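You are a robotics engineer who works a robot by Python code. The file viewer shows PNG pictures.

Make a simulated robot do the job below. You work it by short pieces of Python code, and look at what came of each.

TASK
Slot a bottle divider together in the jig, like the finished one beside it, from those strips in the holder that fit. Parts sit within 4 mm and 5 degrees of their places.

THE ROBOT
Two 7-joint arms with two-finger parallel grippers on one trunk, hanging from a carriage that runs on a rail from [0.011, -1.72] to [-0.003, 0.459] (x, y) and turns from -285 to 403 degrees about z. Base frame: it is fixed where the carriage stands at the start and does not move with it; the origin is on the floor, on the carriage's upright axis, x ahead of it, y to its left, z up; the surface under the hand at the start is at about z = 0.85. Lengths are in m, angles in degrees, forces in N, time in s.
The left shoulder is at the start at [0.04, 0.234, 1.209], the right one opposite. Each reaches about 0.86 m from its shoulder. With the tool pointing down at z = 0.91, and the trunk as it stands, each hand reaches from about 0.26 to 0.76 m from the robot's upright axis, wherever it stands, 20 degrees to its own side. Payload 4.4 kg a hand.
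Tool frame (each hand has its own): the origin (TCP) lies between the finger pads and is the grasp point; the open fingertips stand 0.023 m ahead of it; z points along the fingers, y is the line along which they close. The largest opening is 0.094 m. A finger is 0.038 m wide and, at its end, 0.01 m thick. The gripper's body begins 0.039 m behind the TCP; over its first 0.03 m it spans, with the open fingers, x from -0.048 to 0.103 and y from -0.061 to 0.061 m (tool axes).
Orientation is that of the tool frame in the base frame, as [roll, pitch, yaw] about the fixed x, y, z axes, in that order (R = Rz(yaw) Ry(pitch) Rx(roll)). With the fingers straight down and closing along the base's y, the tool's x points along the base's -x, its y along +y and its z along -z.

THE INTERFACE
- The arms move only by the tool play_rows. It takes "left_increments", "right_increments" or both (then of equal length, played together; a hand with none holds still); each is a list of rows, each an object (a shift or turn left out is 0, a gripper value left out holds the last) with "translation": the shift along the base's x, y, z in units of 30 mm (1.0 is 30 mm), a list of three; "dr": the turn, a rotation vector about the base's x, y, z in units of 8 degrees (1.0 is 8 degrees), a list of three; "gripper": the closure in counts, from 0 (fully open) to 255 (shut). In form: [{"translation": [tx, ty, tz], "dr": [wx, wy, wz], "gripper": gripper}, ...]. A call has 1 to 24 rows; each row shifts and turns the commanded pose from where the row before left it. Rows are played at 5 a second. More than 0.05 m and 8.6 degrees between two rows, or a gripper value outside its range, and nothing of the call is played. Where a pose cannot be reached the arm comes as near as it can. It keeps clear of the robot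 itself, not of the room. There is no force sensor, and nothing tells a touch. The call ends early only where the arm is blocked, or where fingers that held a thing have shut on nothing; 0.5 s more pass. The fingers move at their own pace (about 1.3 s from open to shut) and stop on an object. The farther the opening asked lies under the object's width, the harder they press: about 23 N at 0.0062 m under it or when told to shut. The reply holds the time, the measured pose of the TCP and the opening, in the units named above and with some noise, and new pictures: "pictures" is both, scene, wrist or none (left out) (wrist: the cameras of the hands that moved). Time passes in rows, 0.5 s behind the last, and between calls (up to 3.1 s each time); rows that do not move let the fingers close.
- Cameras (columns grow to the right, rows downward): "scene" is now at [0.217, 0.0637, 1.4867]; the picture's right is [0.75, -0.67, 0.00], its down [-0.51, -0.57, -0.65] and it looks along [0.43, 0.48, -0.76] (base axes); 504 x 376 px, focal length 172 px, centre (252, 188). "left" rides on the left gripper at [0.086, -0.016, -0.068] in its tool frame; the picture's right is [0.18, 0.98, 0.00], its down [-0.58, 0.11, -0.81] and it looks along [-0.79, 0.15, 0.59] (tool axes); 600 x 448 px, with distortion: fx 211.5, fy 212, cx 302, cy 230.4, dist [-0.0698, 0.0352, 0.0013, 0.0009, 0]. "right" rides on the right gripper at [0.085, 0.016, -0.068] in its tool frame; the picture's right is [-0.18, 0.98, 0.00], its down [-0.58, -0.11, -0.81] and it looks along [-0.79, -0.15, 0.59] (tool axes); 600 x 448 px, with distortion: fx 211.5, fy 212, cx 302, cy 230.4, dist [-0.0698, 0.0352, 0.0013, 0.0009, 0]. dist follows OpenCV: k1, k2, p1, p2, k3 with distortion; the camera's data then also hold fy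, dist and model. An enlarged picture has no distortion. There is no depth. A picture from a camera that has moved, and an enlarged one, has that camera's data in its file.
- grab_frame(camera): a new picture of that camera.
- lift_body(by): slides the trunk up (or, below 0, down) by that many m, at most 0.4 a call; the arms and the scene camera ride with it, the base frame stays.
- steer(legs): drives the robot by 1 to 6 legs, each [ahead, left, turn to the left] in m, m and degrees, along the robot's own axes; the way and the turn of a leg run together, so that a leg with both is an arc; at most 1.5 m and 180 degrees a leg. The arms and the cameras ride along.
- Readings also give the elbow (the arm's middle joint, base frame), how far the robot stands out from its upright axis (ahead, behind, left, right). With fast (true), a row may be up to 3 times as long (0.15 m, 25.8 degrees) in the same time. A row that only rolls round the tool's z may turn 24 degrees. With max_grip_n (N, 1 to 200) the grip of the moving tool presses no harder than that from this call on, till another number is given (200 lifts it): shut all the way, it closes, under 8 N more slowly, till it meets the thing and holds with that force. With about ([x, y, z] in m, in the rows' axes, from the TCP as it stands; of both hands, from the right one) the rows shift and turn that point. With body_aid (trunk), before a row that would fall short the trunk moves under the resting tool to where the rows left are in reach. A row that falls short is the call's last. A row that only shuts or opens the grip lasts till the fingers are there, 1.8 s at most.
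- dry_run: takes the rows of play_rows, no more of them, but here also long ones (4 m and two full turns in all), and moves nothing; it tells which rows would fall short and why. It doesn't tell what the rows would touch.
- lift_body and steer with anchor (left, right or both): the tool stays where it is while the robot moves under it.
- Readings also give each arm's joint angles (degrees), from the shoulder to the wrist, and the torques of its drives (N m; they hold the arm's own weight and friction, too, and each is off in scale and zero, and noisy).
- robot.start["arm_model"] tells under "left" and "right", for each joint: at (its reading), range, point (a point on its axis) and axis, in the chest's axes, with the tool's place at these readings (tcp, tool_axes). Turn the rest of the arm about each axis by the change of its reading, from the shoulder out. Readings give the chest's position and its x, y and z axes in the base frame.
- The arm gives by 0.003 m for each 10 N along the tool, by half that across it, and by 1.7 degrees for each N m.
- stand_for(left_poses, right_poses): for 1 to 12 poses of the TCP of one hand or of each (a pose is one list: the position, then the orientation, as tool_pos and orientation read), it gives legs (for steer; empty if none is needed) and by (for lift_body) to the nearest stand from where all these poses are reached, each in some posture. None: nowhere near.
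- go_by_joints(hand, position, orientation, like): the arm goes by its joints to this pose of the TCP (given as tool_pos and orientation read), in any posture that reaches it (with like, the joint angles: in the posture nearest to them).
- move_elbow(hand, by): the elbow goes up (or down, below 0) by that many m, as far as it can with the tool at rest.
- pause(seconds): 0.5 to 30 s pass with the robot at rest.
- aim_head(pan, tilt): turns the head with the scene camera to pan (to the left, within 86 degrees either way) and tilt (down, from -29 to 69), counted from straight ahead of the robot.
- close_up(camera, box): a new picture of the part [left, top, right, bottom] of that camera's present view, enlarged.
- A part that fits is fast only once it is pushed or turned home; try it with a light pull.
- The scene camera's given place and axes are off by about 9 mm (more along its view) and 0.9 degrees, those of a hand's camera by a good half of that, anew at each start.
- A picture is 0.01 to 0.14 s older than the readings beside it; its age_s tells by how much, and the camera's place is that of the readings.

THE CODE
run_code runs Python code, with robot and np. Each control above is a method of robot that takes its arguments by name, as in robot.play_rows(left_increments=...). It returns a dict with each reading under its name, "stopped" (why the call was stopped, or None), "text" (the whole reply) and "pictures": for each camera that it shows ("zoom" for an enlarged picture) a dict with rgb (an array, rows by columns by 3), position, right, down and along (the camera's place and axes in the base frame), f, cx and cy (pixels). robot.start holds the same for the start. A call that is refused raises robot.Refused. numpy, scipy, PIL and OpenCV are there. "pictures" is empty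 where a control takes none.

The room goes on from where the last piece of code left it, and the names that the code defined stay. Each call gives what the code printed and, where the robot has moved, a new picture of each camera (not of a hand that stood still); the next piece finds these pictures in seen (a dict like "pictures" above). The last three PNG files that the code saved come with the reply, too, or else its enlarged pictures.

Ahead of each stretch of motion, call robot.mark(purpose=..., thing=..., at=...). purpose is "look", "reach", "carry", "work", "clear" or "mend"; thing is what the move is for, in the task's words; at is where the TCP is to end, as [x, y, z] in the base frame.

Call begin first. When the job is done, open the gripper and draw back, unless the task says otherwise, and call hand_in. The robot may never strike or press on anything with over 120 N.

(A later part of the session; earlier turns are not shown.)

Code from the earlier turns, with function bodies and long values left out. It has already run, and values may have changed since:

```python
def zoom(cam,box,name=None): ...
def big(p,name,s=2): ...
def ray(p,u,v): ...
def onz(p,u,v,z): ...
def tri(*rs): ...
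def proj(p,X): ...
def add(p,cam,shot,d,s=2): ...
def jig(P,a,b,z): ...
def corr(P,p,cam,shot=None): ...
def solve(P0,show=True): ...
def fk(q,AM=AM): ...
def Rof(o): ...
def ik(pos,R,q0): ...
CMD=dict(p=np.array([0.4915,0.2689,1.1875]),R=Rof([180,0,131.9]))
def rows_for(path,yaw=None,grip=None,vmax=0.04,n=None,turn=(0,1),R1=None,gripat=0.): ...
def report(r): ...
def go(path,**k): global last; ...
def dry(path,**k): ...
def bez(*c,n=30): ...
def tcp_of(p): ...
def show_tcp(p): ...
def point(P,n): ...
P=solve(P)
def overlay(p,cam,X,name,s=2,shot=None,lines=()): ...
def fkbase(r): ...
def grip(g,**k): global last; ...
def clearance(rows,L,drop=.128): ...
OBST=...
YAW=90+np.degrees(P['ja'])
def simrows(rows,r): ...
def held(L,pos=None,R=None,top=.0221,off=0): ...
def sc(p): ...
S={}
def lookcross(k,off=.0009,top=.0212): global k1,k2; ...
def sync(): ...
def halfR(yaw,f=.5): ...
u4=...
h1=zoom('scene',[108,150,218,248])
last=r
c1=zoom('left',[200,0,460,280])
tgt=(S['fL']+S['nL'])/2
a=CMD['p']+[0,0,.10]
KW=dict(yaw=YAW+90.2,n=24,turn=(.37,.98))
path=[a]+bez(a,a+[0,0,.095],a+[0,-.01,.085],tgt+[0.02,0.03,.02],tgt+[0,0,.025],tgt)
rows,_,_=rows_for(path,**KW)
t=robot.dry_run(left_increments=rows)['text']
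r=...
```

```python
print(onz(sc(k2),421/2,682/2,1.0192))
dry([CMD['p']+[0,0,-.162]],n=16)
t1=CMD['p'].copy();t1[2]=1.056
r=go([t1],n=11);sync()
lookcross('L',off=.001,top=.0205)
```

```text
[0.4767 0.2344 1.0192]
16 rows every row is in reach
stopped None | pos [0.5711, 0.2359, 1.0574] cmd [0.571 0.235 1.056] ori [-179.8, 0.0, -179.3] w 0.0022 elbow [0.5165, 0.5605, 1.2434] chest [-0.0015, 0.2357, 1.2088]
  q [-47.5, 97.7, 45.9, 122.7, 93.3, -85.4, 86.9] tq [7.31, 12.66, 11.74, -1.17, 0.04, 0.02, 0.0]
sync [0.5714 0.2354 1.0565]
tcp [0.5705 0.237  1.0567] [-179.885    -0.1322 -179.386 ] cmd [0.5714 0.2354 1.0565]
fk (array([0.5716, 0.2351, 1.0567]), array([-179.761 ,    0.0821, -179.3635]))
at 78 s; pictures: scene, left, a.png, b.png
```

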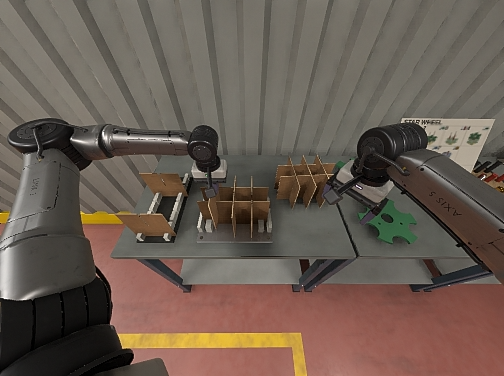

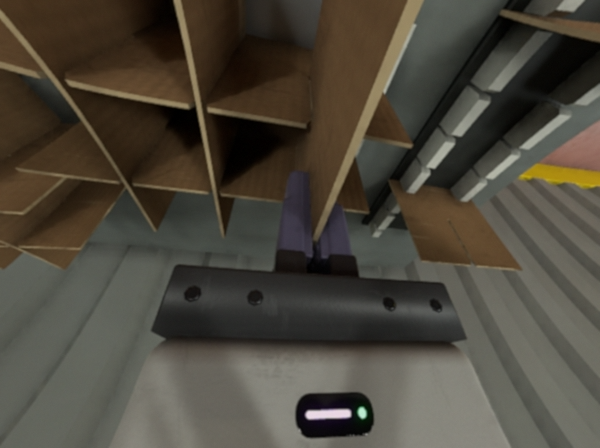

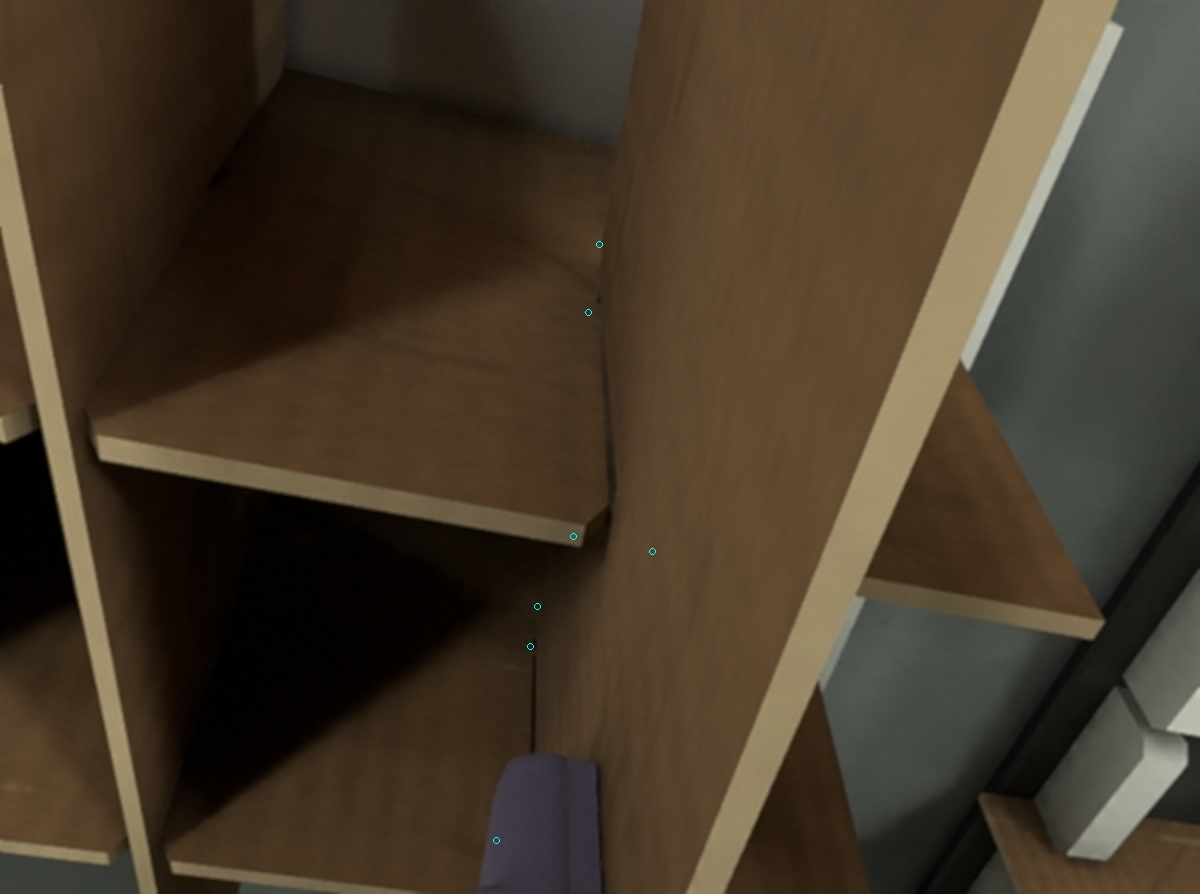

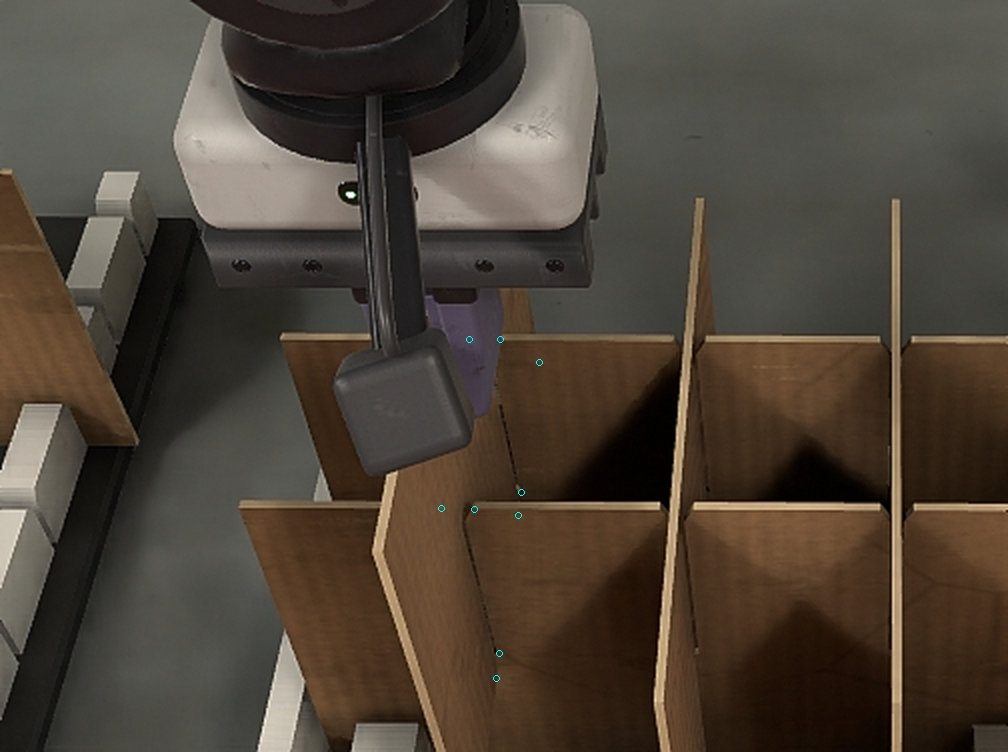

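```python
t1=np.array([0.5700,0.2358,.9868])
robot.mark(purpose='work',thing='press the third cross strip home',at=list(t1))
r=go([t1+[0,0,.055],t1],n=9)
lookcross('L',off=.001,top=.0205)
f0=zoom('left',[270,180,380,260]);big(f0,'a.png',1)
```

```text
stopped None | pos [0.5687, 0.2356, 0.9902] cmd [0.57   0.2358 0.9868] ori [-179.9, 0.3, -179.4] w 0.0022 elbow [0.5254, 0.546, 1.2447] chest [-0.0013, 0.2357, 1.2088]
  q [-49.7, 100.3, 35.2, 122.4, 87.4, -73.7, 88.5] tq [6.52, 9.95, 8.51, -1.67, -0.48, 0.07, -0.02]
tcp [0.571  0.2367 0.9903] [-179.9653    0.2177 -179.4695] cmd [0.57   0.2358 0.9868]
fk (array([0.5695, 0.2349, 0.9903]), array([-179.8686,    0.2253, -179.3956]))
at 81 s; pictures: scene, left, b.png, a.png
```

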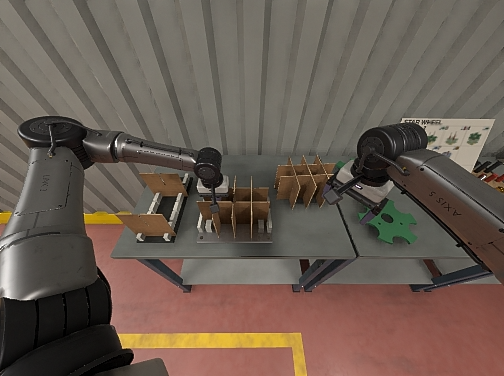

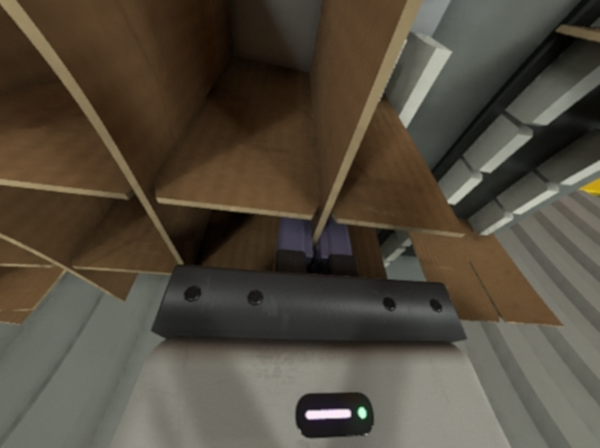

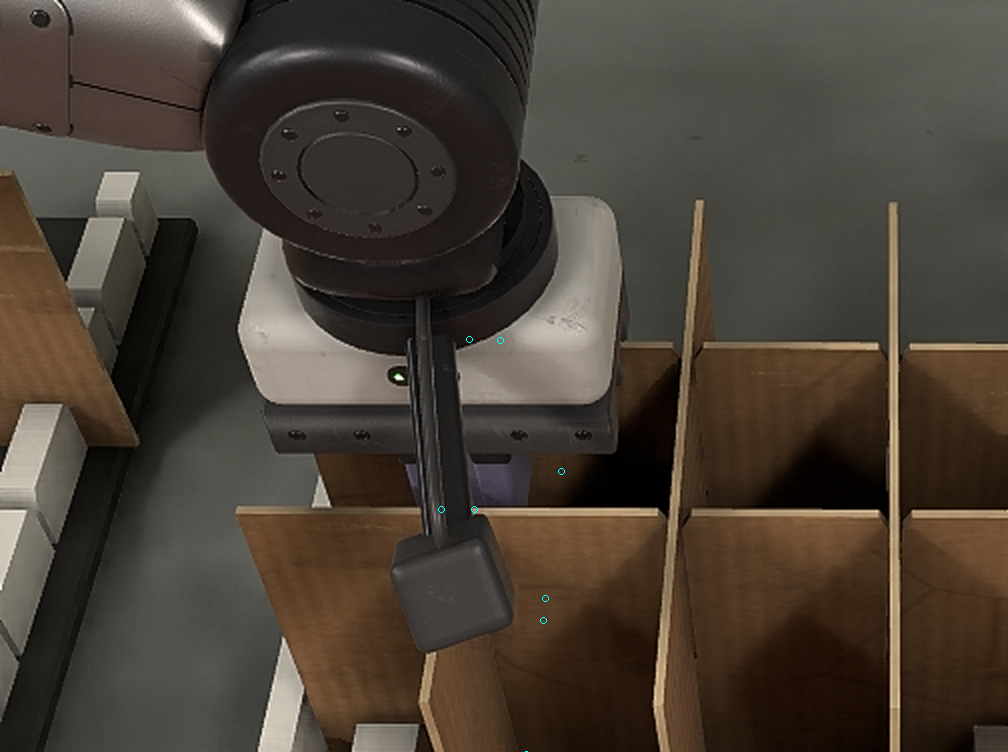

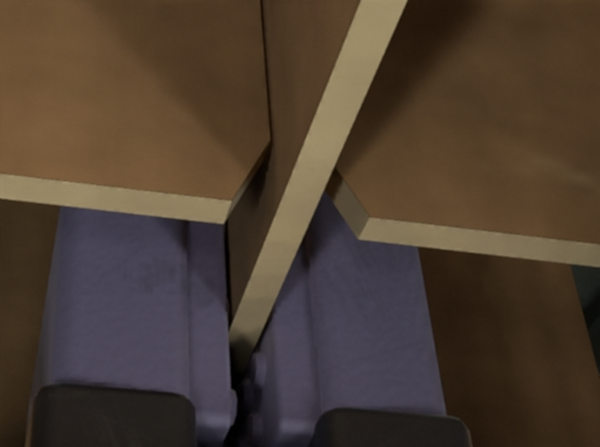

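```python
robot.mark(purpose='clear',thing='finished divider in the jig',at=[.57,.24,1.16])
grip(174);sync()
path=[CMD['p']+[0,0,.173]]
rows,_,_=rows_for(path,n=9,grip=0,gripat=.4);t=robot.dry_run(left_increments=rows)['text'];print(t)
if 'every row' in t and last['left_gripper_width']>.025:
    r=go(path,n=9,grip=0,gripat=.4)
NOM=[jig(P,k*P['p']/2,s*.1245,P['zt']) for k in(1,-1) for s in(1,-1)]+[jig(P,s*.0935,k*P['p'],z) for k in(1,0,-1) for s,z in((1,P['zt']),(-1,P['zt']),(-1,P['pz']))]
e1=zoom('scene',[188,168,284,245]);overlay(e1,'scene',NOM,'b.png',shot=1)
e2=zoom('left',[85,0,400,200]);overlay(e2,'left',NOM,'a.png')
e3=zoom('scene',[105,140,350,260]);big(e3,'c.png')
```

```text
stopped None | pos [0.57, 0.2358, 0.9882] cmd [0.57   0.2358 0.9868] ori [-179.9, 0.3, -179.4] w 0.0299 elbow [0.5286, 0.5473, 1.2421] chest [-0.0015, 0.2356, 1.2086]
  q [-50.1, 100.4, 35.0, 122.3, 87.1, -73.2, 88.6] tq [8.19, 10.88, 11.39, 0.12, -0.06, -0.08, 0.0]
sync [0.5695 0.2353 0.9868]
every row is in reach
stopped None | pos [0.5701, 0.2356, 1.1601] cmd [0.5695 0.2353 1.1598] ori [-179.8, 0.1, -179.4] w 0.0936 elbow [0.5146, 0.5566, 1.2817] chest [-0.0014, 0.2356, 1.2086]
  q [-29.6, 101.6, 42.9, 119.5, 105.2, -95.7, 85.9] tq [7.0, 15.49, 11.1, -2.91, -0.04, -0.06, 0.04]
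at 84 s; pictures: scene, left, b.png, a.png, c.png
```

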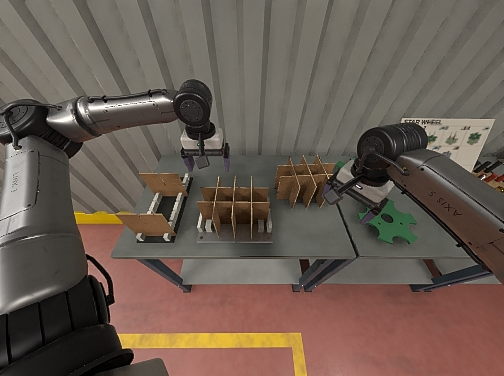

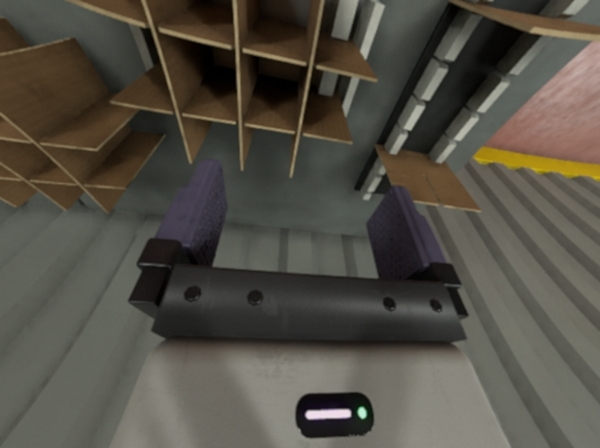

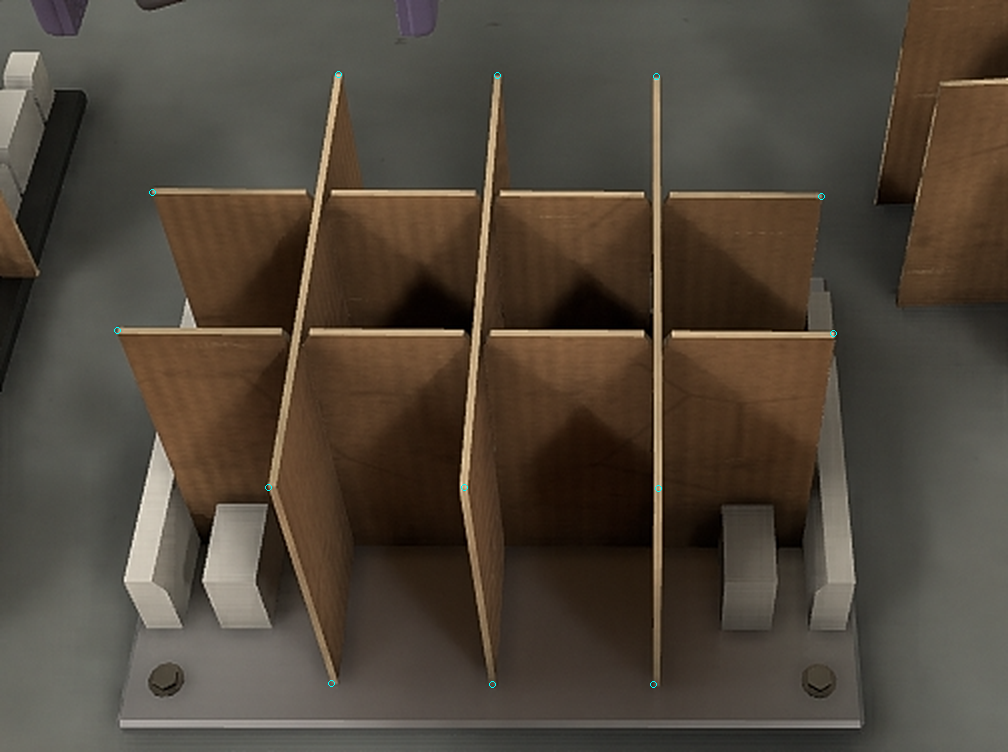

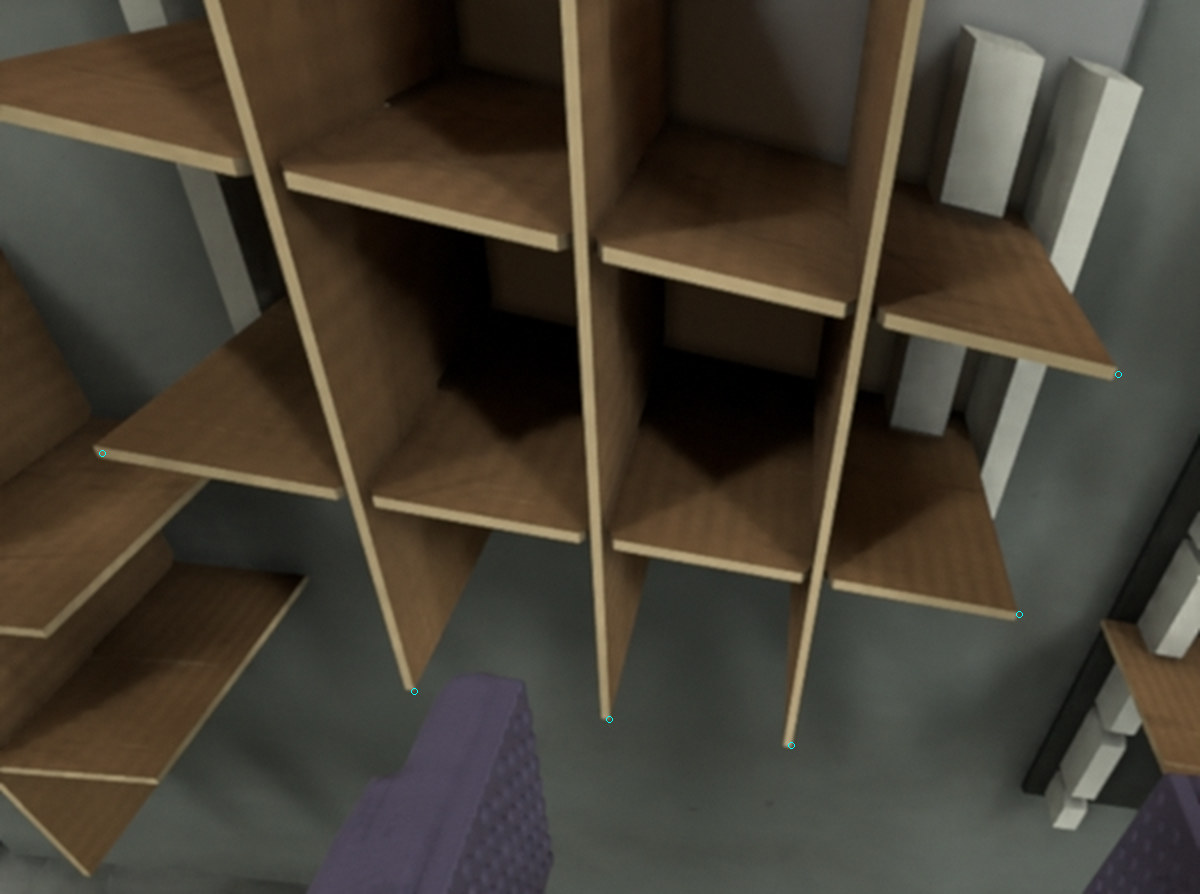

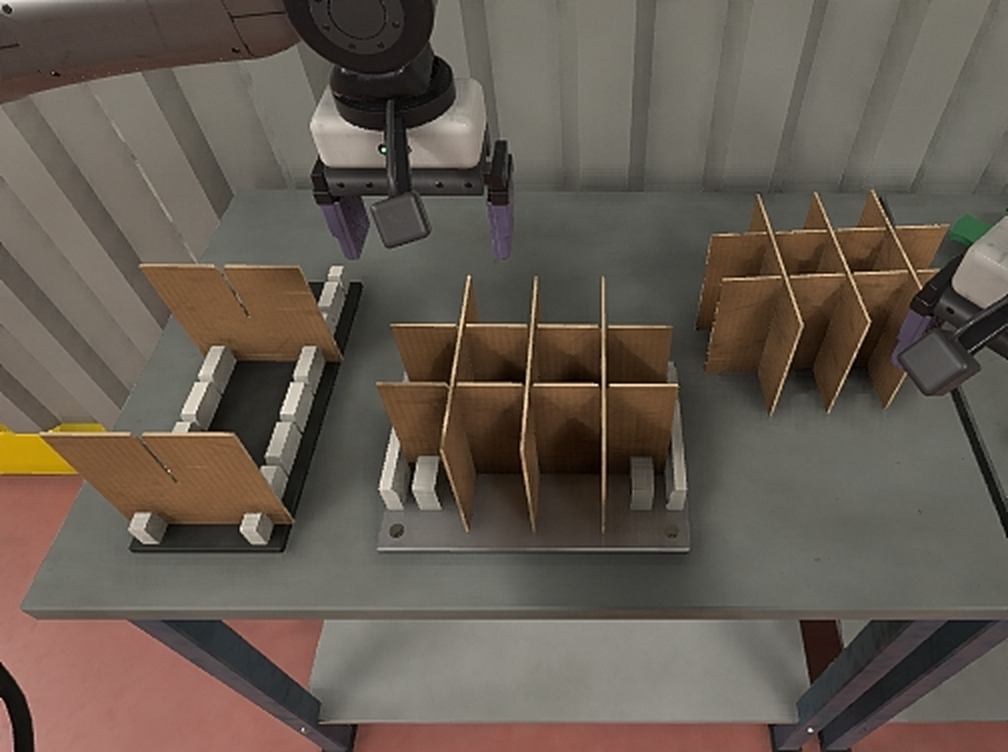

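Request:
hand_in()

```text
Handed in.
```

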